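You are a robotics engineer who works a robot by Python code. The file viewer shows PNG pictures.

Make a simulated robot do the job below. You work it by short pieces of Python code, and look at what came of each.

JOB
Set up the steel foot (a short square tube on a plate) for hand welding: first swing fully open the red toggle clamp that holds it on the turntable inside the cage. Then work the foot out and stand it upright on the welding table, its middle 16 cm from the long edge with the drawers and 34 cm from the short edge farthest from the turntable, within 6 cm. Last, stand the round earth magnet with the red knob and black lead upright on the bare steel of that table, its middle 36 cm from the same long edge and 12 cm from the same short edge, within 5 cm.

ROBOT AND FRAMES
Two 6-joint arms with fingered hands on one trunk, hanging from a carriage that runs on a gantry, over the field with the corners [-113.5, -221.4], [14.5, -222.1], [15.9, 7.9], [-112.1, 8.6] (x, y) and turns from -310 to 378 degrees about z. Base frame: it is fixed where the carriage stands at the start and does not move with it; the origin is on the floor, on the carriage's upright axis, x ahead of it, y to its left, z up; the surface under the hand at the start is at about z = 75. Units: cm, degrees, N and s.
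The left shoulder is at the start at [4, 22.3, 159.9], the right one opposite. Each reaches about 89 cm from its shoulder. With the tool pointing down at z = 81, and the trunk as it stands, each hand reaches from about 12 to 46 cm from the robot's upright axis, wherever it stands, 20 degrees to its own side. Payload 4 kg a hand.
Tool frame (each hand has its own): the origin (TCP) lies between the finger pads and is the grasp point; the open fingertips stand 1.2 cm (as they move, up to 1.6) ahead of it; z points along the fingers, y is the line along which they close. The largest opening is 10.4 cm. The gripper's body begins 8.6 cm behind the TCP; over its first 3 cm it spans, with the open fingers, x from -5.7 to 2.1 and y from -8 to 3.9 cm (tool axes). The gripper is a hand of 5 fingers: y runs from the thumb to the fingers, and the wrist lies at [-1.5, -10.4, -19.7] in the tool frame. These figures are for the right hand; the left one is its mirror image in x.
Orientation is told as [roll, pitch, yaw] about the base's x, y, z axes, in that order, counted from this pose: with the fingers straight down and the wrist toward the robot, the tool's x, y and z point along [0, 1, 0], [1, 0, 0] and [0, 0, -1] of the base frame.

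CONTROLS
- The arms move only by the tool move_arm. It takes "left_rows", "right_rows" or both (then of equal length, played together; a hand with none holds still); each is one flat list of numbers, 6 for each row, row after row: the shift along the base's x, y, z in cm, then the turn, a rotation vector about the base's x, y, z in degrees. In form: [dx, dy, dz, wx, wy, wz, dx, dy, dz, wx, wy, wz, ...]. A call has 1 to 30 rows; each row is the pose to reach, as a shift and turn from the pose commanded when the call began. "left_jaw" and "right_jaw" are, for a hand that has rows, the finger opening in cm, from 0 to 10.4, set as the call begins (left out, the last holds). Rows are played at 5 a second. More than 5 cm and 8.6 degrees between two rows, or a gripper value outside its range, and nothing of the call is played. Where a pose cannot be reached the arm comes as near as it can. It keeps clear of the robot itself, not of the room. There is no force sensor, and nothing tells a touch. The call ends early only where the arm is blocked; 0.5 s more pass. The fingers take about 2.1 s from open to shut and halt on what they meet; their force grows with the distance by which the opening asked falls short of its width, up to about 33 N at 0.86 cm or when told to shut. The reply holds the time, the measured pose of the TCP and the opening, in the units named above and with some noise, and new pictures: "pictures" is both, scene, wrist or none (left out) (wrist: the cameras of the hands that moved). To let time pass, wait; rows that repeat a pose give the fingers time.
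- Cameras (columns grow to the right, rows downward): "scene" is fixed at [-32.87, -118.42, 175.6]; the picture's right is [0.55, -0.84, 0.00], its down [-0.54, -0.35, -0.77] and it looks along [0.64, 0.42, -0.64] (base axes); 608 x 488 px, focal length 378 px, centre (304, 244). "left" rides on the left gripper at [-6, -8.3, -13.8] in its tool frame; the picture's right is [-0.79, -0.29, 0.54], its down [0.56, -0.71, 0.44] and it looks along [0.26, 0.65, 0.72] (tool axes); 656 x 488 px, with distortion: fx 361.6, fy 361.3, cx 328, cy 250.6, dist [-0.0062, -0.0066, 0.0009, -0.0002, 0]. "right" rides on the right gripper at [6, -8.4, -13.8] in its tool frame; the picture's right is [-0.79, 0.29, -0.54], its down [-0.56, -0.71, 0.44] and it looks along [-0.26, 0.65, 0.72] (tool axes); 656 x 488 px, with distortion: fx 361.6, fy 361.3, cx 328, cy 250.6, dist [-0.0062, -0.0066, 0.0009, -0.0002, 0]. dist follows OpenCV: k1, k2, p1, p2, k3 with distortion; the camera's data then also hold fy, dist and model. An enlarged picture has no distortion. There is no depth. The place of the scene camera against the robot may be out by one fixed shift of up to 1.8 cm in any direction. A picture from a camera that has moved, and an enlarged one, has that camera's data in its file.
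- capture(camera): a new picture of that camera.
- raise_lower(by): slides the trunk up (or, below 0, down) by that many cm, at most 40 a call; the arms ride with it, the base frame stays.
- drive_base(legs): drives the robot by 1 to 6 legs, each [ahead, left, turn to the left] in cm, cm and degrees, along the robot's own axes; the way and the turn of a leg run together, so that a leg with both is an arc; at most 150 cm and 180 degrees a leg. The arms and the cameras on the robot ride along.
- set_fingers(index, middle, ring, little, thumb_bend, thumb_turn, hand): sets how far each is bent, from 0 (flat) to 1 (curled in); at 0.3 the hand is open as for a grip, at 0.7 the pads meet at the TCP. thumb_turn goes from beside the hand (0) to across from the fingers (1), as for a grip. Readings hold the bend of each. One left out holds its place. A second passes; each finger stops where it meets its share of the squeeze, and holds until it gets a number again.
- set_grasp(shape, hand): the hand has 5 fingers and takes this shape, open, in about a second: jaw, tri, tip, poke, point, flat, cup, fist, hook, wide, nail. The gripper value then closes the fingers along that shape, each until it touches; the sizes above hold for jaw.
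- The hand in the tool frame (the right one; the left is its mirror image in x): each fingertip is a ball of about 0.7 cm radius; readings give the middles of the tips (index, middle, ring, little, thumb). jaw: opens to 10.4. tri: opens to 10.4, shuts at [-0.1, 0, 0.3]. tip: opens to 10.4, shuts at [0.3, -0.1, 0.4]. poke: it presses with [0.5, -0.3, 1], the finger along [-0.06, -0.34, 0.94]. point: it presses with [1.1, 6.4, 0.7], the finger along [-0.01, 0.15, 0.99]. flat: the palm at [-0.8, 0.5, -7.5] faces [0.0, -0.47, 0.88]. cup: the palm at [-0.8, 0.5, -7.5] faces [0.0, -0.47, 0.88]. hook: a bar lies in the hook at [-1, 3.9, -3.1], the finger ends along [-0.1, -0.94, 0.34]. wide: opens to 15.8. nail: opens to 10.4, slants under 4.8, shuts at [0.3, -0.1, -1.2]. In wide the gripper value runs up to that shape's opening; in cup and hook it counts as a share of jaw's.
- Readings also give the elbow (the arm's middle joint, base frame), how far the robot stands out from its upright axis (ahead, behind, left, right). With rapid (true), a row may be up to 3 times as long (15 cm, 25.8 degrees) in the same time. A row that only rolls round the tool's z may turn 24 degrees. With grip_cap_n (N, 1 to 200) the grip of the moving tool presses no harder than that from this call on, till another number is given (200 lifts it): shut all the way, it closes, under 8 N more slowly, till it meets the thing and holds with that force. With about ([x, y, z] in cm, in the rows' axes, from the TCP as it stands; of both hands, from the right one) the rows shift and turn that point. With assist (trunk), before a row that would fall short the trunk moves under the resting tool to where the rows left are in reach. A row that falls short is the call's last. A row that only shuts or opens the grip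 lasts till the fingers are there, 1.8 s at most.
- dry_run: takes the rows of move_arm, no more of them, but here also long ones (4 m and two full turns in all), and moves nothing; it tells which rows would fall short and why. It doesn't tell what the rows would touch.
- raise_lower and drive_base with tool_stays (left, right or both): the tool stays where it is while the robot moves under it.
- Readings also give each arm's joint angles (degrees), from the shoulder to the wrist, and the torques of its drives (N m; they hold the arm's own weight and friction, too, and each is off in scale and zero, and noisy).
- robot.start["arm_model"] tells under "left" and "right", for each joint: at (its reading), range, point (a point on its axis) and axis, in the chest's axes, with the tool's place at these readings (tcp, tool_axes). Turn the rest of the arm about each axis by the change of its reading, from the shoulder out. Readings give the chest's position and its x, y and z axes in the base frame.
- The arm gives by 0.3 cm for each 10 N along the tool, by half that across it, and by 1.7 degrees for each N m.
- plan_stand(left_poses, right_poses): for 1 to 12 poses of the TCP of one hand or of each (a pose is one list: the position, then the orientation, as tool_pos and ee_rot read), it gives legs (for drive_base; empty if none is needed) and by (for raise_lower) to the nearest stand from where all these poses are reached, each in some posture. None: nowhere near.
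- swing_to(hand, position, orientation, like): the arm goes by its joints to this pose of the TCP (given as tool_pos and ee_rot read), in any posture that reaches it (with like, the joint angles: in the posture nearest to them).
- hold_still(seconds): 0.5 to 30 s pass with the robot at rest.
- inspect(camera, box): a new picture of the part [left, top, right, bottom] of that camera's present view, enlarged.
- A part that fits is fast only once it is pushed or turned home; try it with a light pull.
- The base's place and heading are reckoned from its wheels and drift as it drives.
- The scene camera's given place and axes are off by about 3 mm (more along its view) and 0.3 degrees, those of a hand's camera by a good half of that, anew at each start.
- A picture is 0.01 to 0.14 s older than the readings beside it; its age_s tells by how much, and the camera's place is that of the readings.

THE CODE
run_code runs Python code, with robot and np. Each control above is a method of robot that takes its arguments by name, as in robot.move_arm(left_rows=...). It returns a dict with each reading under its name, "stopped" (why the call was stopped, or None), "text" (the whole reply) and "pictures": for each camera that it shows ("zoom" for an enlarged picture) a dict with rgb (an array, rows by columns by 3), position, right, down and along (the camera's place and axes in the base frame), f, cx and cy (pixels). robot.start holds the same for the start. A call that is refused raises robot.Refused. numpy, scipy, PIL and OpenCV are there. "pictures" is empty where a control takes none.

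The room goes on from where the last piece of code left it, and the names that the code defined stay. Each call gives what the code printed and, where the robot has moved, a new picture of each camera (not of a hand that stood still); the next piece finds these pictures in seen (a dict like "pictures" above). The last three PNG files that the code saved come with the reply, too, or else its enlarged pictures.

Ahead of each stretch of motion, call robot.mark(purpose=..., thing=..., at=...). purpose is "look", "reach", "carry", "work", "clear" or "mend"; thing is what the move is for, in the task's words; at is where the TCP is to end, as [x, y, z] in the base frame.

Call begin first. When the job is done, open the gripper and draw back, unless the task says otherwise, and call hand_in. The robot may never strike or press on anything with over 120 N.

Request:
begin()

```text
The code runs in /workdir/runs/start0.
time: 0.0
left_tool_pos: [34.04, 42.74, 109.47]
left_ee_rot: [0.1, 0.0, 0.1]
left_opening: 10.35
left_shape: jaw
left_bend: [0.3, 0.3, 0.3, 0.3, 0.3, 0.98]
left_fingertips: [[-1.12, 5.8, 0.29], [1.06, 5.94, 0.46], [3.1, 5.88, -0.03], [5.52, 5.47, -1.81], [0.03, -5.89, 0.16]]
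left_joint angles: [-33.0, 42.8, 0.0, 115.2, 20.3, -42.0, 25.7]
left_joint torques: [0.16, 9.45, 0.89, 6.37, -0.89, 0.63, 0.1]
left_elbow: [-7.08, 45.62, 137.12]
right_tool_pos: [62.17, 4.85, 103.62]
right_ee_rot: [0.0, 0.1, 0.0]
right_opening: 10.32
right_shape: jaw
right_bend: [0.3, 0.3, 0.3, 0.3, 0.3, 0.98]
right_fingertips: [[1.07, 5.79, 0.19], [-1.04, 5.88, 0.4], [-3.1, 5.87, -0.06], [-5.51, 5.62, -1.77], [0.03, -5.95, 0.26]]
right_joint angles: [36.9, -19.0, 0.0, 35.9, 149.5, 39.9, -155.8]
right_joint torques: [17.21, -7.87, -0.53, 6.62, 0.56, -0.81, 0.1]
right_elbow: [25.63, -11.25, 135.71]
trunk travel left (down, up): [-77.2, 2.8]
robot x, y, heading: [0.29, 0.2, 0.1]
stands out: [69.7, 14.2, 53.4, 29.4]
chest position: [0.07, 0.06, 159.91]
chest axes: [[1.0, 0.0, 0.0], [0.0, 1.0, 0.0], [0.0, 0.0, 1.0]]
at 0 s; pictures: scene, right, left
```

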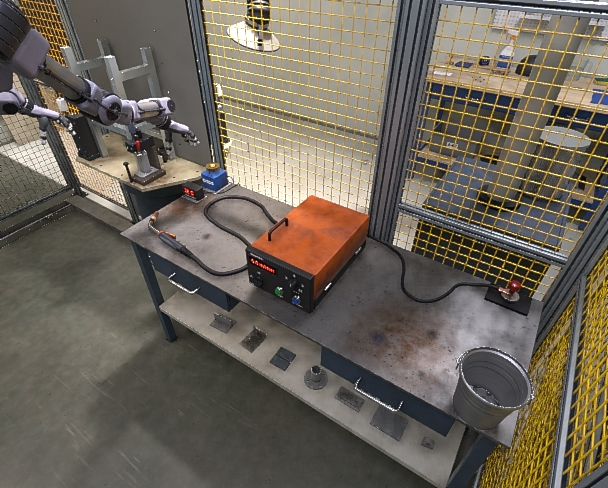

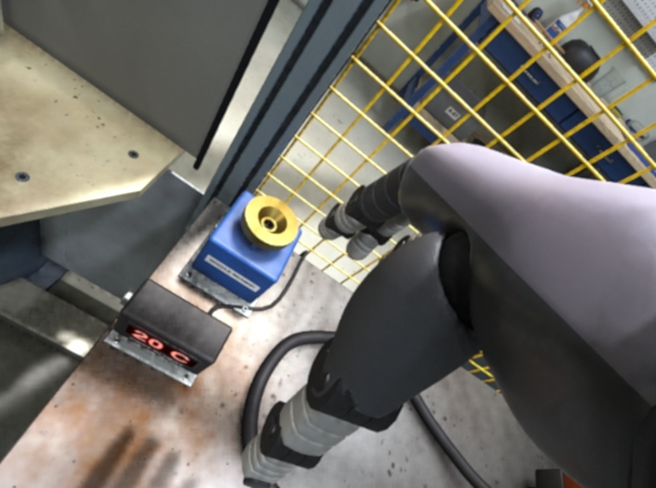

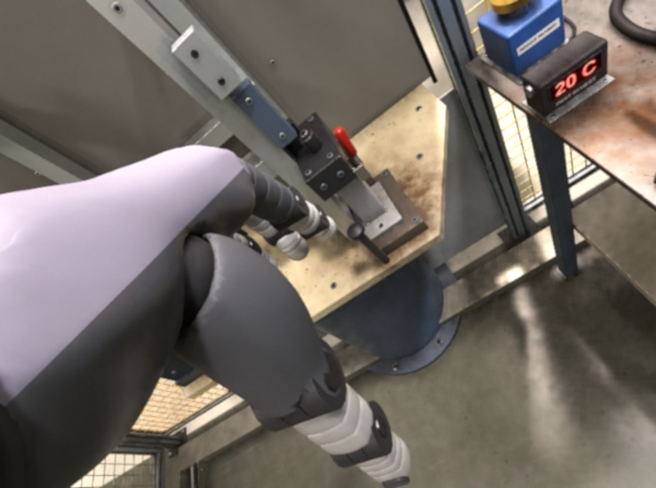

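```python
import json
from PIL import Image
print({k:(v if k not in('pictures',) else list(v.keys())) for k,v in robot.start.items() if k!='text'})
for c,p in robot.start['pictures'].items():
    print(c,{k:v for k,v in p.items() if k!='rgb'})
def save(p,name):
    Image.fromarray(np.asarray(p['rgb']).astype('uint8')).save(name)
z1=robot.inspect(camera='scene',box=[90,100,200,200]); save(z1['pictures']['zoom'],'z1.png')
z2=robot.inspect(camera='left',box=[280,100,450,280]); save(z2['pictures']['zoom'],'z2.png')
z3=robot.inspect(camera='scene',box=[440,240,560,340]); save(z3['pictures']['zoom'],'z3.png')
print({k:v for k,v in z2['pictures']['zoom'].items() if k!='rgb'}, z2['pictures']['zoom']['rgb'].shape)
```

```text
{'stopped': None, 'time': 0.0, 'left_tool_pos': [34.04, 42.74, 109.47], 'left_ee_rot': [0.1, 0.0, 0.1], 'left_opening': 10.35, 'left_shape': 'jaw', 'left_bend': [0.3, 0.3, 0.3, 0.3, 0.3, 0.98], 'left_fingertips': [[-1.12, 5.8, 0.29], [1.06, 5.94, 0.46], [3.1, 5.88, -0.03], [5.52, 5.47, -1.81], [0.03, -5.89, 0.16]], 'left_joint angles': [-33.0, 42.8, 0.0, 115.2, 20.3, -42.0, 25.7], 'left_joint torques': [0.16, 9.45, 0.89, 6.37, -0.89, 0.63, 0.1], 'left_elbow': [-7.08, 45.62, 137.12], 'right_tool_pos': [62.17, 4.85, 103.62], 'right_ee_rot': [0.0, 0.1, 0.0], 'right_opening': 10.32, 'right_shape': 'jaw', 'right_bend': [0.3, 0.3, 0.3, 0.3, 0.3, 0.98], 'right_fingertips': [[1.07, 5.79, 0.19], [-1.04, 5.88, 0.4], [-3.1, 5.87, -0.06], [-5.51, 5.62, -1.77], [0.03, -5.95, 0.26]], 'right_joint angles': [36.9, -19.0, 0.0, 35.9, 149.5, 39.9, -155.8], 'right_joint torques': [17.21, -7.87, -0.53, 6.62, 0.56, -0.81, 0.1], 'right_elbow': [25.63, -11.25, 135.71], 'trunk travel left (down, up)': [-77.2, 2.8], 'robot x, y, heading': [0.29, 0.2, 0.1], 'stands out': [69.7, 14.2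, 53.4, 29.4], 'chest position': [0.07, 0.06, 159.91], 'chest axes': [[1.0, 0.0, 0.0], [0.0, 1.0, 0.0], [0.0, 0.0, 1.0]], 'pictures': ['scene', 'right', 'left'], 'arm_model': {'left': {'at': [-33.01, 42.78, 0.0, 115.21, 20.28, -41.97, 25.68], 'range': [[-66.0, 170.0], [-23.0, 147.0], [0.0, 0.0], [2.0, 144.0], [-164.0, 164.0], [-115.0, 115.0], [-172.0, 172.0]], 'point': [[4.0, 15.23, 0.0], [4.0, 22.3, 0.0], [-0.13, 29.31, -6.35], [-7.22, 45.67, -22.83], [1.95, 44.67, -27.5], [23.62, 44.24, -30.71], [26.93, 44.24, -35.1]], 'axis': [[0.0, -1.0, 0.0], [0.8386, 0.0, -0.5448], [0.0, 0.0, 0.0], [-0.37, -0.734, -0.5695], [-0.929, 0.2893, 0.2307], [-0.3455, -0.9015, -0.2608], [-0.6021, -0.0002, 0.7984]], 'slides': [False, False, False, False, False, False, False], 'tcp': [34.07, 42.74, -50.43], 'tool_axes': [[-0.0005, 1.0, -0.0001], [1.0, 0.0005, 0.0004], [0.0004, -0.0001, -1.0]]}, 'right': {'at': [36.89, -18.99, 0.0, 35.93, 149.54, 39.94, -155.76], 'range': [[-66.0, 170.0], [-23.0, 147.0], [0.0, 0.0], [2.0, 144.0], [-164.0, 164.0], [-115.0, 115.0], [-172.0, 172.0]], 'point': [[4.0, -15.24, 0.0], [4.0, -22.3, 0.0], [9.86, -18.94, -7.81], [25.96, -11.1, -24.2], [34.19, -7.92, -29.59], [51.64, 3.32, -36.6], [54.95, 3.32, -40.99]], 'axis': [[0.0, -1.0, 0.0], [-0.7998, 0.0, -0.6003], [0.0, 0.0, 0.0], [0.1954, -0.9456, -0.2603], [0.9289, 0.2635, -0.26], [-0.3278, 0.9119, -0.2471], [0.6018, 0.0, -0.7987]], 'slides': [False, False, False, False, False, False, False], 'tcp': [62.09, 4.82, -56.32], 'tool_axes': [[0.0, 1.0, -0.0001], [1.0, 0.0, 0.0], [0.0, -0.0001, -1.0]]}}}
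scene {'position': array([ -32.87, -118.42,  175.6 ]), 'right': array([ 0.5453, -0.8382,  0.    ]), 'down': array([-0.538 , -0.35  , -0.7669]), 'along': array([ 0.6428,  0.4182, -0.6418]), 'f': 378.5, 'cx': 304.0, 'cy': 244.0, 'age_s': 0.091}
right {'position': array([ 53.66,  10.88, 117.33]), 'right': array([ 0.2882, -0.7895,  0.5418]), 'down': array([-0.7065, -0.5573, -0.4363]), 'along': array([ 0.6464, -0.2571, -0.7184]), 'f': 361.6, 'cx': 328.0, 'cy': 250.6, 'fy': 361.3, 'dist': array([-0.0062, -0.0066,  0.0009, -0.0002,  0.    ]), 'model': 'radial', 'age_s': 0.093}
left {'position': array([ 25.85,  36.59, 123.13]), 'right': array([-0.2882, -0.7887, -0.5431]), 'down': array([-0.7054,  0.5584, -0.4366]), 'along': array([ 0.6476,  0.2572, -0.7172]), 'f': 361.6, 'cx': 328.0, 'cy': 250.6, 'fy': 361.3, 'dist': array([-0.0062, -0.0066,  0.0009, -0.0002,  0.    ]), 'model': 'radial', 'age_s': 0.09}
{'position': array([ 25.85,  36.59, 123.13]), 'right': array([-0.2882, -0.7887, -0.5431]), 'down': array([-0.7054,  0.5584, -0.4366]), 'along': array([ 0.6476,  0.2572, -0.7172]), 'f': 977.7, 'cx': 227.3, 'cy': 409.0, 'age_s': 0.09} (489, 656, 3)
at 0 s; pictures: z1.png, z2.png, z3.png
```

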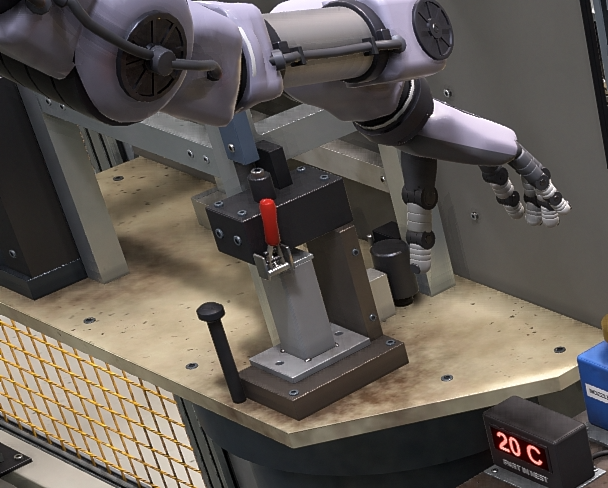

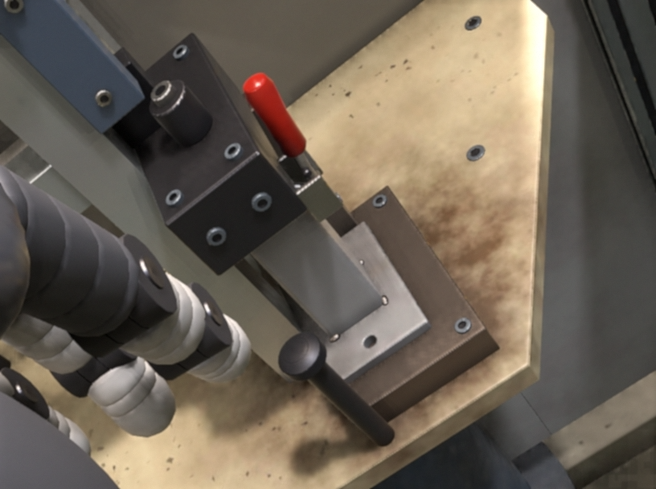

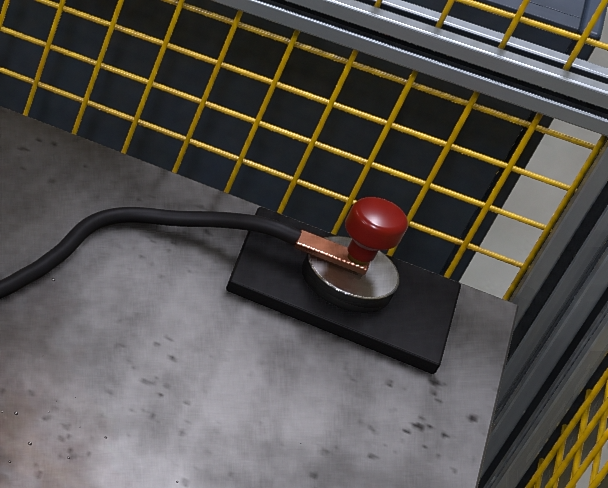

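```python
z4=robot.inspect(camera='scene',box=[118,126,172,190]); save(z4['pictures']['zoom'],'z4.png')
z5=robot.inspect(camera='left',box=[300,110,410,230]); save(z5['pictures']['zoom'],'z5.png')
z6=robot.inspect(camera='scene',box=[126,130,158,162]); save(z6['pictures']['zoom'],'z6.png')
for z in (z1,z2,z3,z4,z5,z6): print({k:v for k,v in z['pictures']['zoom'].items() if k in('f','cx','cy')}, z['pictures']['zoom']['rgb'].shape)
```

```text
{'f': 1847.2, 'cx': 1079.9, 'cy': 702.7} (488, 608, 3)
{'f': 977.7, 'cx': 227.3, 'cy': 409.0} (489, 656, 3)
{'f': 1847.2, 'cx': -652.5, 'cy': 19.5} (488, 608, 3)
{'f': 2886.2, 'cx': 1516.4, 'cy': 899.8} (488, 608, 3)
{'f': 1466.5, 'cx': 218.1, 'cy': 572.5} (489, 656, 3)
{'f': 5772.4, 'cx': 2774.5, 'cy': 1738.5} (488, 608, 3)
at 0 s; pictures: z4.png, z5.png, z6.png
```

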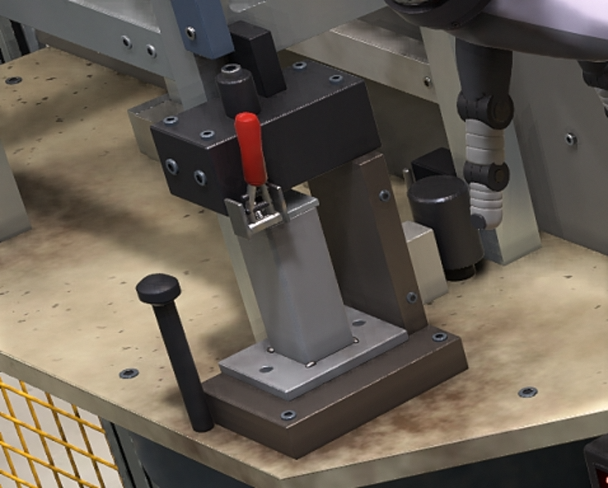

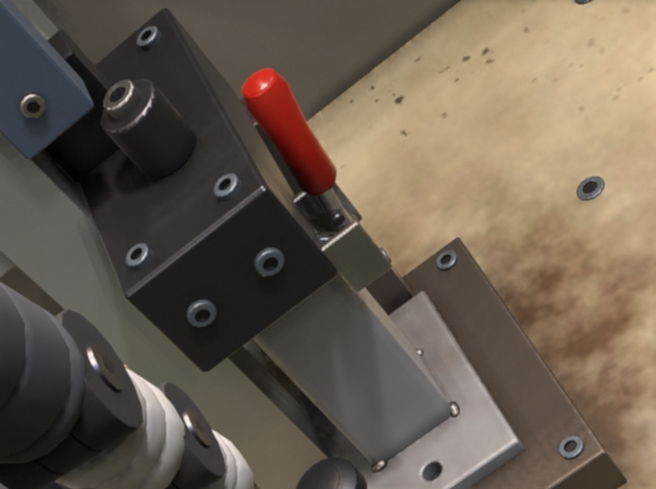

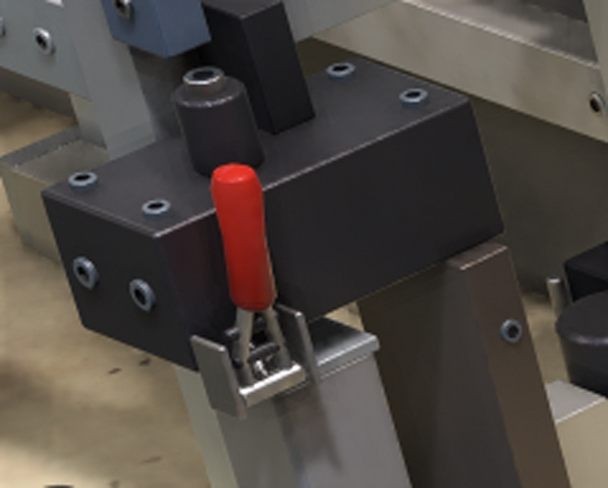

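```python
import cv2
def ray(p,u,v):
    if 'dist' in p and p.get('dist') is not None:
        K=np.array([[p['f'],0,p['cx']],[0,p.get('fy',p['f']),p['cy']],[0,0,1]])
        x,y=cv2.undistortPoints(np.array([[[u,v]]],float),K,np.array(p['dist'],float))[0,0]
    else:
        x=(u-p['cx'])/p['f']; y=(v-p['cy'])/p['f']
    d=x*np.array(p['right'])+y*np.array(p['down'])+np.array(p['along'])
    return np.array(p['position'],float),d/np.linalg.norm(d)
def tri(*obs):
    A=np.zeros((3,3));b=np.zeros(3);R=[]
    for p,u,v in obs:
        o,d=ray(p,u,v);M=np.eye(3)-np.outer(d,d);A+=M;b+=M@o;R.append((o,d))
    X=np.linalg.solve(A,b)
    return X.round(2),[round(float(np.linalg.norm(np.cross(X-o,d))),2) for o,d in R]
def onz(p,u,v,z):
    o,d=ray(p,u,v);return (o+d*(z-o[2])/d[2]).round(2)
def proj(p,X):
    X=np.array(X,float)-np.array(p['position']);x=X@np.array(p['right']);y=X@np.array(p['down']);z=X@np.array(p['along'])
    return np.array([p['cx']+p['f']*x/z,p['cy']+p['f']*y/z]).round(1)
Z=lambda z:z['pictures']['zoom']
Z1,Z2,Z3,Z4,Z5,Z6=map(Z,(z1,z2,z3,z4,z5,z6))
pts={
'lever top':((Z6,233,172),(Z5,261,82)),
'lever red bottom':((Z6,254,303),(Z5,319,183)),
'cyl top':((Z6,203,77),(Z5,120,95)),
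'block top corner near':((Z6,158,236),(Z5,264,187)),
'block top corner left':((Z6,42,193),(Z5,127,294)),
'block top corner right':((Z6,469,97),(Z5,165,9)),
'block bot left':((Z6,84,328),(Z5,206,371)),
'screw a':((Z6,156,207),(Z5,227,185)),
'screw b':((Z6,82,179),(Z5,137,254)),
'screw c':((Z6,413,95),(Z5,148,36)),
'side screw1':((Z6,141,294),(Z5,269,262)),
'side screw2':((Z6,85,272),(Z5,201,313)),
'base screw near':((Z4,288,414),(Z5,571,446)),
'base screw far':((Z4,439,337),(Z5,446,259)),
'plate corner near':((Z4,282,391),(Z5,521,443)),
'plate corner far':((Z4,407,329),(Z5,424,292)),
'plate hole near':((Z4,265,369),(Z5,431,470)),
'tack near':((Z4,310,363),(Z5,454,408)),
'tack left':((Z4,271,349),(Z5,379,464)),
'tack right':((Z4,355,340),(Z5,420,352)),
'post top':((Z4,157,285),(Z2,301,354)),
'post bottom':((Z4,202,425),(Z2,383,435)),
'table screw':((Z4,527,392),(Z2,476,152)),
'base corner near':((Z4,288,429),(Z2,484,327)),
'turntable corner':((Z4,309,478),(Z2,531,367)),
'cheek near top':((Z6,227,349),(Z5,358,221)),
'cheek near top2':((Z6,192,337),(Z5,322,249)),
}
P={}
for k,o in pts.items():
    P[k],e=tri(*o);print(k,P[k],e)
```

```text
lever top [64.56 38.7  97.86] [0.58, 0.58]
lever red bottom [64.25 39.16 93.64] [0.47, 0.47]
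cyl top [66.89 42.47 99.15] [0.59, 0.59]
block top corner near [62.5  40.39 96.21] [0.51, 0.51]
block top corner left [62.31 45.66 96.37] [0.5, 0.5]
block top corner right [74.52 40.36 96.1 ] [0.63, 0.63]
block bot left [62.23 45.62 91.92] [0.44, 0.44]
screw a [63.26 41.29 96.6 ] [0.55, 0.55]
screw b [63.22 44.76 96.68] [0.53, 0.53]
screw c [73.17 41.28 96.48] [0.61, 0.61]
side screw1 [62.12 41.7  94.11] [0.5, 0.5]
side screw2 [62.1  44.36 94.16] [0.49, 0.49]
base screw near [60.66 37.6  79.49] [0.31, 0.31]
base screw far [73.04 37.53 79.29] [0.37, 0.37]
plate corner near [61.56 39.01 80.27] [0.35, 0.35]
plate corner far [71.71 39.01 79.94] [0.49, 0.49]
plate hole near [62.95 42.4  80.23] [0.3, 0.3]
tack near [64.96 40.43 80.25] [0.37, 0.37]
tack left [64.75 44.05 80.31] [0.35, 0.35]
tack right [68.63 40.42 80.2 ] [0.41, 0.41]
post top [58.82 44.73 87.4 ] [0.41, 0.41]
post bottom [58.87 44.81 77.33] [0.22, 0.22]
table screw [74.02 30.89 76.69] [0.37, 0.37]
base corner near [59.89 36.74 79.11] [0.23, 0.23]
turntable corner [59.15 35.82 75.55] [0.85, 0.85]
cheek near top [62.64 38.82 92.81] [0.5, 0.5]
cheek near top2 [62.46 40.22 92.92] [0.49, 0.49]
at 0 s; pictures: none, as the robot has not moved
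```

```python
z7=robot.inspect(camera='scene',box=[150,110,230,206]); save(Z(z7),'z7.png')
z8=robot.inspect(camera='right',box=[0,100,330,400]); save(Z(z8),'z8.png')
z9=robot.inspect(camera='left',box=[400,0,656,190]); save(Z(z9),'z9.png')
Z7,Z8,Z9=map(Z,(z7,z8,z9))
from scipy.spatial.transform import Rotation as Rot
R0=np.array([[0,1,0],[1,0,0],[0,0,-1]],float).T
def Rof(rpy): return Rot.from_euler('xyz',rpy,degrees=True).as_matrix()@R0
def rpyof(R): return Rot.from_matrix(R@R0.T).as_euler('xyz',degrees=True)
s=robot.start
for h in ('right','left'):
  for t in s[h+'_fingertips']:
    X=np.array(s[h+'_tool_pos'])+Rof(s[h+'_ee_rot'])@np.array(t); print(h,X.round(2),proj(Z7,X),proj(s['pictures']['scene'],X))
```

```text
right [ 67.96   5.92 103.42] [302.8 181. ] [189.8 145.6]
right [ 68.05   3.81 103.21] [321.8 189. ] [193.5 147.2]
right [ 68.04   1.75 103.67] [338.3 189.9] [196.8 147.3]
right [ 67.79  -0.66 105.38] [353.4 178.8] [199.7 145.2]
right [ 56.22   4.88 103.37] [204.4 238.7] [170.4 156.9]
left [ 39.84  41.63 109.18] [-279.9  137.1] [ 75.1 137. ]
left [ 39.98  43.81 109.01] [-293.1  132.3] [ 72.5 136. ]
left [ 39.91  45.85 109.51] [-310.7  121.1] [ 69.1 133.8]
left [ 39.5   48.27 111.29] [-341.2   95.4] [ 63.1 128.8]
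left [ 28.15  42.76 109.31] [-429.9  185.9] [ 45.6 146.6]
at 0 s; pictures: z7.png, z8.png, z9.png
```

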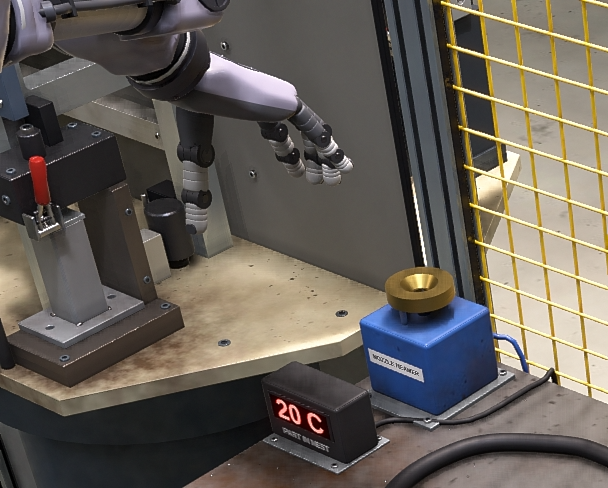

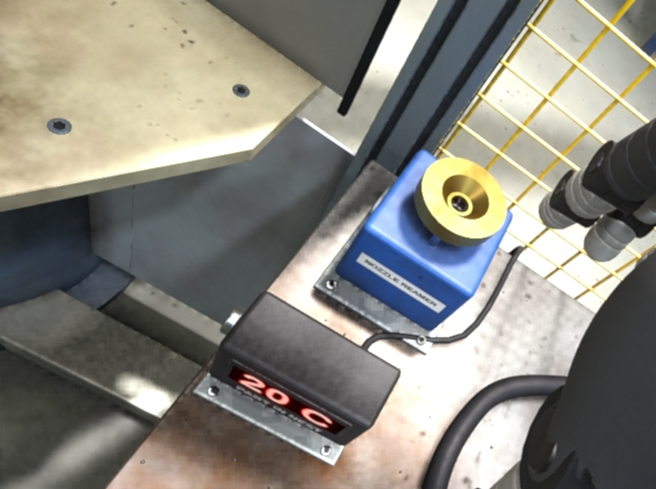

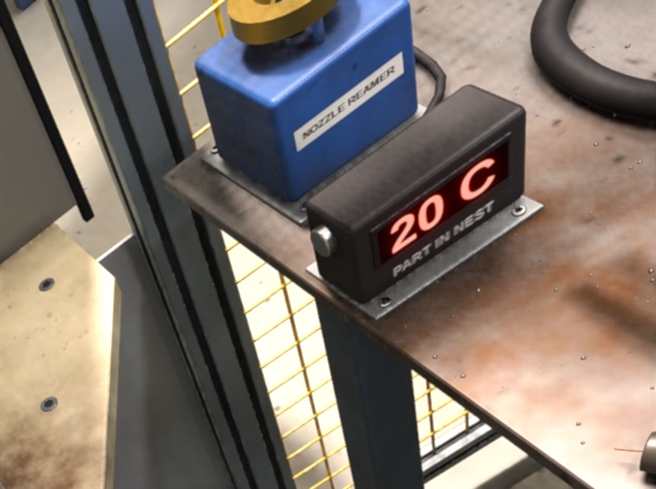

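```python
from scipy.optimize import least_squares
com={
'screw1':((Z8,59,126),(Z9,49,404),(Z7,224,343)),
'screw2':((Z8,241,90),(Z9,46,284),(Z7,342,313)),
'disp screw L':((Z8,213,390),(Z9,386,301),(Z7,274,439)),
'disp screw R':((Z8,327,450),(Z9,519,210),(Z7,334,466)),
}
for k,o in com.items(): print(k,tri(*o[:2]),tri(*o))
tips=[(0,(313,175)),(3,None),(4,(196,226))]
def shifted(p,sh):
    q=dict(p);q['position']=np.array(p['position'])+sh;return q
def res(sh):
    r=[]
    for k,o in com.items():
        X,_=tri(*o[:2]);oo,d=ray(shifted(o[2][0],sh),*o[2][1:]);r+=list(np.cross(X-oo,d))
    for k in ['lever top','cyl top','screw a','screw b','screw c','side screw1','side screw2','base screw near','base screw far','plate hole near','tack near','table screw']:
        o=pts[k];o1,d1=ray(shifted(o[0][0],sh),*o[0][1:]);o2,d2=ray(*o[1]);n=np.cross(d1,d2);n/=np.linalg.norm(n);r.append(0.5*(o1-o2)@n)
    X=np.array([56.22,4.88,103.37]);oo,d=ray(shifted(Z7,sh),196,226);r+=list(np.cross(X-oo,d))
    r+=list(0.1*sh)
    return r
f=least_squares(res,np.zeros(3),diff_step=None,x_scale=1,jac='3-point');print(f.x,np.round(f.fun,2))
```

```text
screw1 (array([74.28, 30.95, 76.  ]), [0.1, 0.1]) (array([74.07, 30.87, 76.59]), [0.12, 0.37, 0.38])
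screw2 (array([84.9 , 25.5 , 76.17]), [0.09, 0.09]) (array([84.95, 25.47, 76.48]), [0.15, 0.35, 0.5])
disp screw L (array([64.32, 13.23, 76.34]), [0.19, 0.19]) (array([64.26, 13.28, 76.76]), [0.11, 0.35, 0.25])
disp screw R (array([64.38,  5.33, 76.17]), [0.17, 0.17]) (array([64.28,  5.45, 76.6 ]), [0.12, 0.3, 0.2])
[ 1.43301343  1.97275567 -2.26041843] [-0.06  0.02 -0.05 -0.19  0.04 -0.18 -0.11  0.05 -0.05 -0.01  0.1   0.11
 -0.1  -0.07 -0.09 -0.07 -0.08 -0.09 -0.09 -0.08 -0.02 -0.04 -0.09 -0.03
  0.14  0.1   0.35  0.14  0.2  -0.23]
at 0 s; pictures: none, as the robot has not moved
```

```python
SH=np.array([-0.2,-0.3,-0.6])
for k,o in pts.items():
    P[k],e=tri((shifted(o[0][0],SH),)+o[0][1:],o[1]);print(k,P[k],e)
z10=robot.inspect(camera='scene',box=[330,230,580,470]); save(Z(z10),'z10.png')
z11=robot.inspect(camera='scene',box=[110,160,330,330]); save(Z(z11),'z11.png')
z12=robot.inspect(camera='scene',box=[480,265,545,320]); save(Z(z12),'z12.png')
Z10,Z11,Z12=map(Z,(z10,z11,z12))
```

```text
lever top [64.7  38.7  97.39] [0.27, 0.27]
lever red bottom [64.42 39.17 93.12] [0.16, 0.16]
cyl top [67.02 42.48 98.7 ] [0.26, 0.26]
block top corner near [62.67 40.42 95.7 ] [0.2, 0.2]
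block top corner left [62.51 45.75 95.84] [0.2, 0.2]
block top corner right [74.65 40.35 95.66] [0.31, 0.31]
block bot left [62.46 45.73 91.34] [0.15, 0.15]
screw a [63.43 41.32 96.1 ] [0.24, 0.24]
screw b [63.41 44.83 96.16] [0.22, 0.22]
screw c [73.3  41.28 96.03] [0.28, 0.28]
side screw1 [62.32 41.75 93.56] [0.2, 0.2]
side screw2 [62.31 44.44 93.6 ] [0.2, 0.2]
base screw near [60.87 37.64 78.83] [0.06, 0.06]
base screw far [73.25 37.55 78.7 ] [0.09, 0.09]
plate corner near [61.78 39.06 79.6 ] [0.1, 0.1]
plate corner far [71.92 39.04 79.34] [0.21, 0.21]
plate hole near [63.19 42.49 79.55] [0.04, 0.04]
tack near [65.19 40.49 79.6 ] [0.11, 0.11]
tack left [65.   44.15 79.64] [0.09, 0.09]
tack right [68.86 40.47 79.58] [0.14, 0.14]
post top [59.07 44.86 86.73] [0.15, 0.15]
post bottom [59.12 44.95 76.58] [0.01, 0.01]
table screw [74.21 30.85 76.11] [0.09, 0.09]
base corner near [60.09 36.77 78.45] [0.01, 0.01]
turntable corner [59.35 35.85 74.85] [0.62, 0.62]
cheek near top [62.82 38.84 92.27] [0.2, 0.2]
cheek near top2 [62.66 40.25 92.38] [0.19, 0.19]
at 0 s; pictures: z10.png, z11.png, z12.png
```

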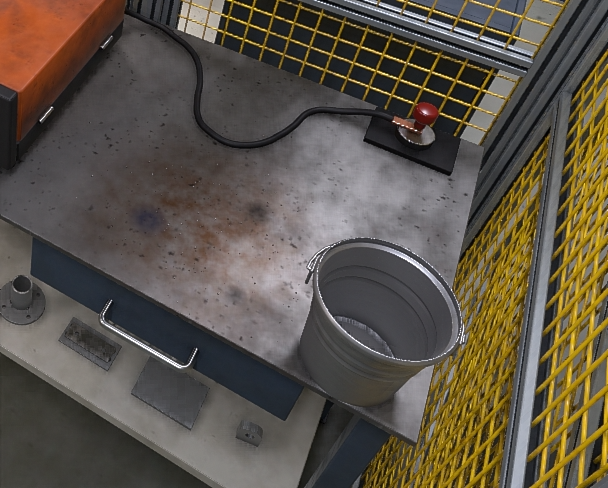

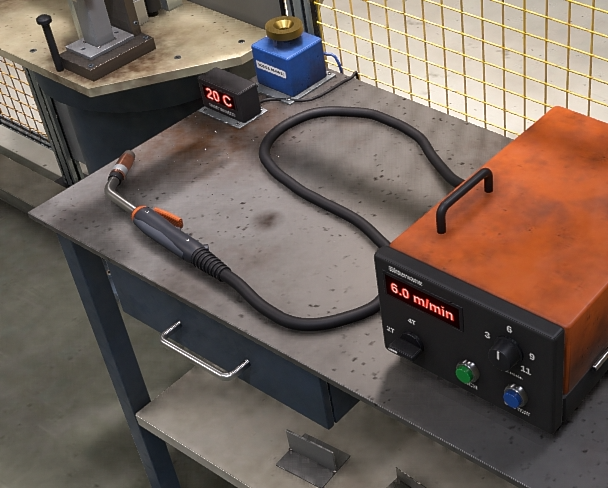

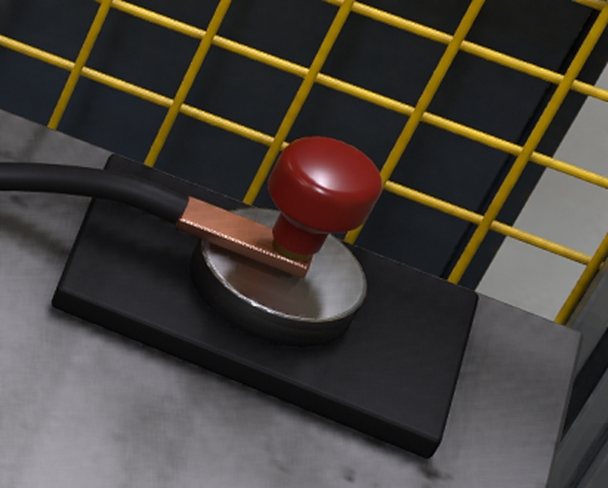

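```python
S=lambda p:shifted(p,SH)
print('table corner far-left',tri((Z8,370,160),(Z9,164,179)))
for zt in (75,75.7):
  print(zt)
  for k,(p,u,v) in {'near-left':(Z11,28,213),'near edge':(Z11,352,398),'near edge2':(Z10,0,215),'near edge3':(Z10,270,364),'near-right':(Z10,416,441),'far-right':(Z10,483,146),'far-right z':(Z12,581,332),'right mid':(Z10,462,250),'far edge':(Z10,200,38),'far edge2':(Z11,400,95),
    'pad near L':(Z12,54,306),'pad near R':(Z12,431,458),'welder fr':(Z11,557,434),'welder fl':(Z11,384,349),'welder back':(Z10,124,22),'bucket b1':(Z10,300,350),'bucket b2':(Z10,360,405),'bucket b3':(Z10,395,397)}.items():
    print(' ',k,onz(S(p),u,v,zt))
for z in (76,77,78,79,80,81,82,83,84):
    print(z,'disc top',onz(S(Z12),284,265,z),'knob top',onz(S(Z12),328,168,z))
```

```text
table corner far-left (array([86.28, 14.57, 76.2 ]), [0.2, 0.2])
75
  near-left [30.11 15.67 75.  ]
  near edge [ 28.53 -50.9   75.  ]
  near edge2 [ 29.1  -78.83  75.  ]
  near edge3 [  28.57 -121.96   75.  ]
  near-right [  28.8  -140.15   75.  ]
  far-right [  86.18 -140.39   75.  ]
  far-right z [  86.   -140.64   75.  ]
  right mid [  61.7  -140.62   75.  ]
  far edge [ 86.69 -89.11  75.  ]
  far edge2 [ 87.96 -10.95  75.  ]
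  pad near L [  76.15 -123.02   75.  ]
  pad near R [  76.01 -136.76   75.  ]
  welder fr [ 37.74 -75.69  75.  ]
  welder fl [ 37.41 -48.8   75.  ]
  welder back [ 82.98 -74.2   75.  ]
  bucket b1 [  32.69 -124.74   75.  ]
  bucket b2 [  29.55 -133.3    75.  ]
  bucket b3 [  33.06 -136.84   75.  ]
75.7
  near-left [29.67 14.73 75.7 ]
  near edge [ 28.1  -51.37  75.7 ]
  near edge2 [ 28.67 -79.11  75.7 ]
  near edge3 [  28.14 -121.94   75.7 ]
  near-right [  28.36 -140.     75.7 ]
  far-right [  85.35 -140.24   75.7 ]
  far-right z [  85.17 -140.49   75.7 ]
  right mid [  61.04 -140.47   75.7 ]
  far edge [ 85.85 -89.32  75.7 ]
  far edge2 [ 87.11 -11.7   75.7 ]
  pad near L [  75.38 -122.99   75.7 ]
  pad near R [  75.25 -136.64   75.7 ]
  welder fr [ 37.24 -76.    75.7 ]
  welder fl [ 36.92 -49.29  75.7 ]
  welder back [ 82.17 -74.51  75.7 ]
  bucket b1 [  32.23 -124.7    75.7 ]
  bucket b2 [  29.11 -133.2    75.7 ]
  bucket b3 [  32.59 -136.71   75.7 ]
76 disc top [  82.25 -130.09   76.  ] knob top [  88.89 -130.56   76.  ]
77 disc top [  81.08 -129.98   77.  ] knob top [  87.66 -130.44   77.  ]
78 disc top [  79.92 -129.86   78.  ] knob top [  86.43 -130.32   78.  ]
79 disc top [  78.75 -129.75   79.  ] knob top [  85.19 -130.2    79.  ]
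80 disc top [  77.59 -129.63   80.  ] knob top [  83.96 -130.08   80.  ]
81 disc top [  76.42 -129.52   81.  ] knob top [  82.73 -129.96   81.  ]
82 disc top [  75.26 -129.4    82.  ] knob top [  81.5  -129.84   82.  ]
83 disc top [  74.1  -129.29   83.  ] knob top [  80.27 -129.72   83.  ]
84 disc top [  72.93 -129.17   84.  ] knob top [  79.04 -129.6    84.  ]
at 0 s; pictures: none, as the robot has not moved
```

```python
z13=robot.inspect(camera='scene',box=[0,0,260,260]); save(Z(z13),'z13.png')
z14=robot.inspect(camera='left',box=[100,0,480,300]); save(Z(z14),'z14.png')
z15=robot.inspect(camera='left',box=[335,140,375,195]); save(Z(z15),'z15.png')
Z13,Z14,Z15=map(Z,(z13,z14,z15))
```

```text
at 0 s; pictures: z13.png, z14.png, z15.png
```

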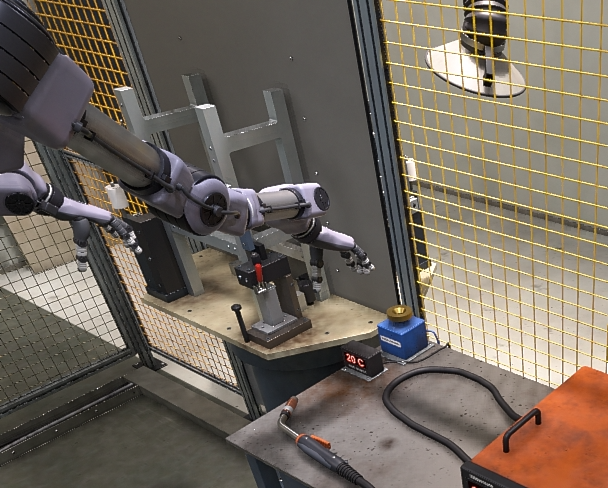

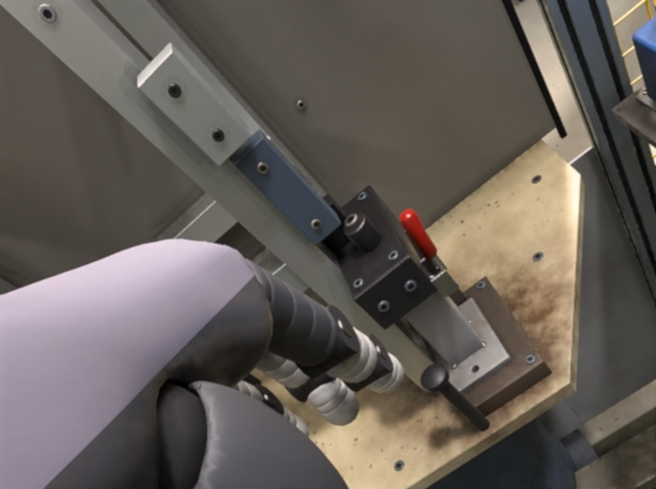

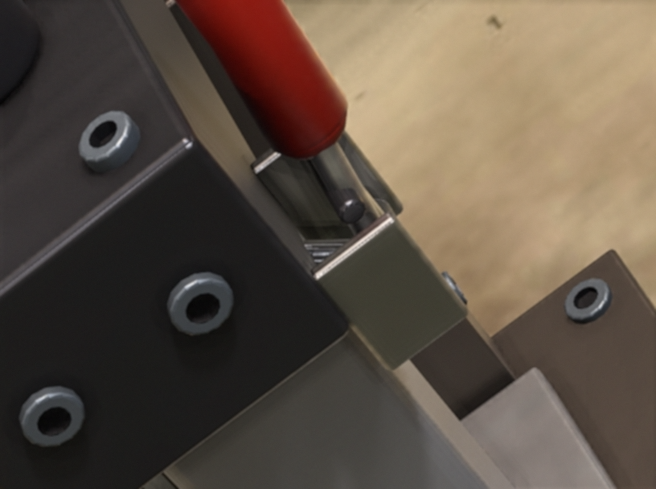

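```python
def onplane(p,u,v,ax,val):
    o,d=ray(p,u,v);return (o+d*(val-o[ax])/d[ax]).round(2)
for uv in [(314,279),(392,219),(467,314),(393,369)]: print('cheek',onplane(Z15,*uv,0,62.75))
print('block corner',onplane(Z15,188,143,0,62.6),onplane(Z15,349,330,0,62.6))
print('far cheek',[onplane(Z15,254,167,1,40.4)], 'rivet',onplane(Z15,349,207,0,64.2))
print('pin',onplane(S(Z6),243,398,0,62.95),onplane(S(Z6),303,372,0,65.5))
print('cap',onplane(S(Z6),378,338,1,40.3),onplane(S(Z6),378,348,1,40.3),onplane(S(Z6),318,364,1,40.3))
print('post',onplane(S(Z6),461,268,1,40.4),onplane(S(Z6),509,248,1,40.4),onplane(S(Z4),406,335,2,78.5),onplane(S(Z4),427,326,2,78.5))
AM=robot.start['arm_model']
def FK(h,q,full=False):
    m=AM[h];R=np.eye(3);t=np.zeros(3);ps=[]
    for i in range(7):
        p=np.array(m['point'][i]);ps.append(R@p+t)
        a=np.array(m['axis'][i])
        if np.linalg.norm(a)<.5: continue
        Ri=Rot.from_rotvec(a/np.linalg.norm(a)*np.radians(q[i]-m['at'][i])).as_matrix()
        t=t+R@(p-Ri@p);R=R@Ri
    X=R@np.array(m['tcp'])+t;Rt=R@np.array(m['tool_axes']).T
    return (X,Rt,ps) if full else (X,Rt)
IDX=[0,1,3,4,5,6]
def IK(h,X,Rt,stand,q0):
    # stand = (x,y,heading,chest z)
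    Rz=Rot.from_euler('z',stand[2],degrees=True).as_matrix();c=np.array([stand[0],stand[1],stand[3]])
    Xc=Rz.T@(np.array(X)-c);Rc=Rz.T@Rt
    rg=np.array(AM[h]['range'])[IDX]
    def mk(v):
        q=np.zeros(7);q[IDX]=v;return q
    def r(v):
        x,R=FK(h,mk(v));return np.r_[x-Xc,20*Rot.from_matrix(R@Rc.T).as_rotvec()]
    f=least_squares(r,np.clip(np.array(q0,float)[IDX],rg[:,0]+.1,rg[:,1]-.1),bounds=(rg[:,0],rg[:,1]),max_nfev=60)
    q=mk(f.x);ps=[Rz@p+c for p in FK(h,q,True)[2]]
    return q,np.linalg.norm(f.fun),ps
np.set_printoptions(precision=2,suppress=True,linewidth=160)
q0=s['right_joint angles']
poses=[([62.2,4.85,103.6],[0,0,0]),([64.6,32,106],[20,0,0]),([64.6,38.8,96.3],[20,0,0]),([64.6,36,95],[50,0,0]),([64.6,34.5,91.3],[80,0,0]),([64.6,35,88],[90,0,0]),([66.9,30,85],[85,0,0]),([66.9,42.4,85],[85,0,0])]
for st in [(12,5,0,145),(12,5,25,145),(12,5,45,145),(12,5,25,135),(12,5,45,135),(12,5,60,140)]:
    print(st);q=q0
    for X,o in poses:
        q,e,ps=IK('right',X,Rof(o),st,q);print('  ',q.round(0),round(e,2),'elbow',ps[3].round(0),'wrist',ps[5].round(0))
```

```text
cheek [62.75 40.32 92.01]
cheek [62.75 38.9  92.02]
cheek [62.75 38.9  89.64]
cheek [62.75 40.27 89.65]
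block corner [62.6  40.45 95.47] [62.6  40.39 90.94]
far cheek [array([67.48, 40.4 , 90.63])] rivet [64.2  39.38 91.49]
pin [62.95 38.79 90.77] [65.5  39.22 90.47]
cap [69.12 40.3  89.85] [69.02 40.3  89.54] [66.77 40.3  89.92]
post [72.84 40.4  90.76] [74.78 40.4  90.69] [72.57 40.08 78.5 ] [74.2  39.87 78.5 ]
(12, 5, 0, 145)
   [  10.  -23.    0.  101.  160.   78. -172.] 5.24 elbow [ 25.  -4. 114.] wrist [ 55.   1. 123.]
   [  55.  -23.    0.    2.  164.   10. -141.] 17.51 elbow [ 44.  -4. 129.] wrist [ 63.  14. 112.]
   [  43.  -23.    0.    2.  138.  -20. -119.] 16.41 elbow [ 40.  -4. 124.] wrist [ 54.  13. 100.]
   [ 44. -23.   0.   2. 119. -28. -83.] 8.53 elbow [ 40.  -4. 124.] wrist [54. 11. 99.]
   [ 36. -23.   0.  11. 116. -33. -66.] 5.26 elbow [ 37.  -4. 121.] wrist [52. 11. 97.]
   [ 31. -23.   0.  16. 114. -33. -60.] 8.36 elbow [ 35.  -4. 120.] wrist [50. 11. 95.]
   [ 30. -22.   0.  23. 100. -27. -49.] 8.12 elbow [ 34.  -4. 119.] wrist [52.  9. 95.]
   [ 34. -23.   0.  10. 118. -32. -68.] 15.44 elbow [ 36.  -4. 121.] wrist [50. 11. 96.]
(12, 5, 25, 145)
   [  -0.    2.    0.  123.  164.   89. -158.] 0.99 elbow [ 28. -13. 111.] wrist [ 51.   5. 123.]
   [  18.  -23.    0.   92.  159.   69. -150.] 0.84 elbow [ 31.   4. 116.] wrist [ 55.  23. 124.]
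   [  26.  -23.    0.   61.  153.   49. -136.] 1.04 elbow [ 35.   6. 118.] wrist [ 55.  30. 114.]
   [  13.  -19.    0.   67.  164.   23. -126.] 3.58 elbow [ 30.   1. 114.] wrist [ 51.  24. 107.]
   [ 23.  -9.   0.  37. 126. -28. -58.] 0.0 elbow [ 37.  -2. 115.] wrist [54. 15. 93.]
   [ 29.  -7.   0.  19. 142. -38. -70.] 3.7 elbow [ 40.  -1. 117.] wrist [53. 14. 91.]
   [ 28.  -3.   0.  20. 138. -37. -66.] 3.8 elbow [ 41.  -4. 116.] wrist [55. 10. 90.]
   [ 32. -13.   0.  23. 129. -20. -62.] 8.02 elbow [ 40.   2. 118.] wrist [54. 20. 95.]
(12, 5, 45, 145)
   [ -14.   26.    0.  134.  164.   98. -127.] 4.04 elbow [ 38. -22. 114.] wrist [ 48.   7. 121.]
   [  12.   -1.    0.  109.  164.   82. -131.] 0.53 elbow [ 37.  -0. 112.] wrist [ 54.  24. 124.]
   [  17.   -6.    0.   84.  158.   62. -125.] 0.0 elbow [ 37.   4. 113.] wrist [ 54.  31. 114.]
   [   3.   -1.    0.   86.  164.   29. -104.] 2.84 elbow [ 34.  -4. 111.] wrist [ 51.  22. 106.]
   [  6.   6.   0.  62. 149. -18. -61.] 0.0 elbow [ 38.  -6. 111.] wrist [54. 15. 93.]
   [ 23.   6.   0.  18. 164. -49. -74.] 1.06 elbow [ 45.   1. 115.] wrist [55. 15. 88.]
   [ 23.  10.   0.  14. 164. -50. -75.] 1.1 elbow [ 46.  -1. 115.] wrist [56. 10. 87.]
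   [ 30.   2.   0.  15. 164. -35. -81.] 4.44 elbow [ 46.   5. 117.] wrist [55. 21. 91.]
(12, 5, 25, 135)
   [  10.    2.    0.  133.  164.  108. -164.] 0.95 elbow [ 34. -11. 102.] wrist [ 51.   5. 123.]
   [  26.  -23.    0.  100.  162.   86. -152.] 2.11 elbow [ 34.   6. 108.] wrist [ 57.  22. 124.]
   [  28.  -23.    0.   76.  162.   65. -145.] 3.08 elbow [ 35.   6. 108.] wrist [ 58.  28. 114.]
   [  13.  -23.    0.   84.  164.   42. -132.] 4.21 elbow [ 29.   3. 105.] wrist [ 53.  24. 107.]
   [  9. -20.   0.  78.  56. -24.   6.] 0.0 elbow [ 27.   0. 103.] wrist [54. 15. 93.]
   [ 16. -11.   0.  56. 116. -27. -40.] 0.0 elbow [ 33.  -2. 103.] wrist [54. 15. 86.]
   [ 15.  -6.   0.  57. 111. -28. -34.] 0.0 elbow [ 34.  -5. 103.] wrist [56. 10. 85.]
   [ 36. -13.   0.  21. 138. -28. -69.] 2.1 elbow [ 42.   3. 110.] wrist [56. 22. 88.]
(12, 5, 45, 135)
   [  -4.   27.    0.  144.  164.  115. -135.] 5.34 elbow [ 42. -18. 104.] wrist [ 48.   9. 120.]
   [  21.   -1.    0.  117.  164.   98. -136.] 0.49 elbow [ 41.   3. 104.] wrist [ 54.  24. 124.]
   [  20.   -8.    0.   98.  159.   78. -131.] 0.0 elbow [ 37.   6. 104.] wrist [ 54.  31. 114.]
   [   3.   -4.    0.  104.  164.   47. -109.] 3.73 elbow [ 33.  -3. 101.] wrist [ 50.  23. 106.]
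   [ -2.  -6.   0.  92.  38. -11.  39.] 0.0 elbow [ 29.  -4. 101.] wrist [54. 15. 93.]
   [  3.   7.   0.  71. 153. -19. -57.] 0.0 elbow [ 37.  -7. 101.] wrist [54. 15. 86.]
   [  1.  12.   0.  71. 151. -18. -53.] 0.0 elbow [ 38. -11. 101.] wrist [56. 10. 85.]
   [ 19.   2.   0.  45. 157. -23. -70.] 0.0 elbow [ 42.   1. 104.] wrist [56. 23. 85.]
(12, 5, 60, 140)
   [-28.  45.   0. 144. 164. 111. -99.] 7.49 elbow [ 50. -22. 117.] wrist [ 45.   9. 117.]
   [   9.   17.    0.  124.  164.  100. -116.] 3.22 elbow [ 46.  -1. 108.] wrist [ 51.  27. 123.]
   [  10.   11.    0.  103.  164.   80. -113.] 1.03 elbow [ 43.   2. 107.] wrist [ 53.  31. 114.]
   [ -8.  19.   0. 106. 164.  42. -80.] 2.33 elbow [ 42. -10. 107.] wrist [ 52.  21. 105.]
   [-12.  15.   0.  93. 103.   8.  -3.] 0.0 elbow [ 39. -10. 107.] wrist [54. 15. 93.]
   [-3.  3.  0. 62. 14. 30. 81.] 0.0 elbow [ 36.  -2. 106.] wrist [54. 15. 86.]
   [-5.  8.  0. 59. 14. 31. 84.] 0.0 elbow [ 38.  -5. 106.] wrist [56. 10. 85.]
   [15.  1.  0. 37. 12. 35. 79.] 0.0 elbow [ 40.   7. 108.] wrist [56. 23. 85.]
at 0 s; pictures: none, as the robot has not moved
```

```python
z16=robot.inspect(camera='left',box=[355,190,435,260]); save(Z(z16),'z16.png')
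z17=robot.inspect(camera='scene',box=[128,160,170,190]); save(Z(z17),'z17.png')
z18=robot.inspect(camera='left',box=[325,170,395,235]); save(Z(z18),'z18.png')
Z16,Z17,Z18=map(Z,(z16,z17,z18))
```

```text
at 0 s; pictures: z16.png, z17.png, z18.png
```

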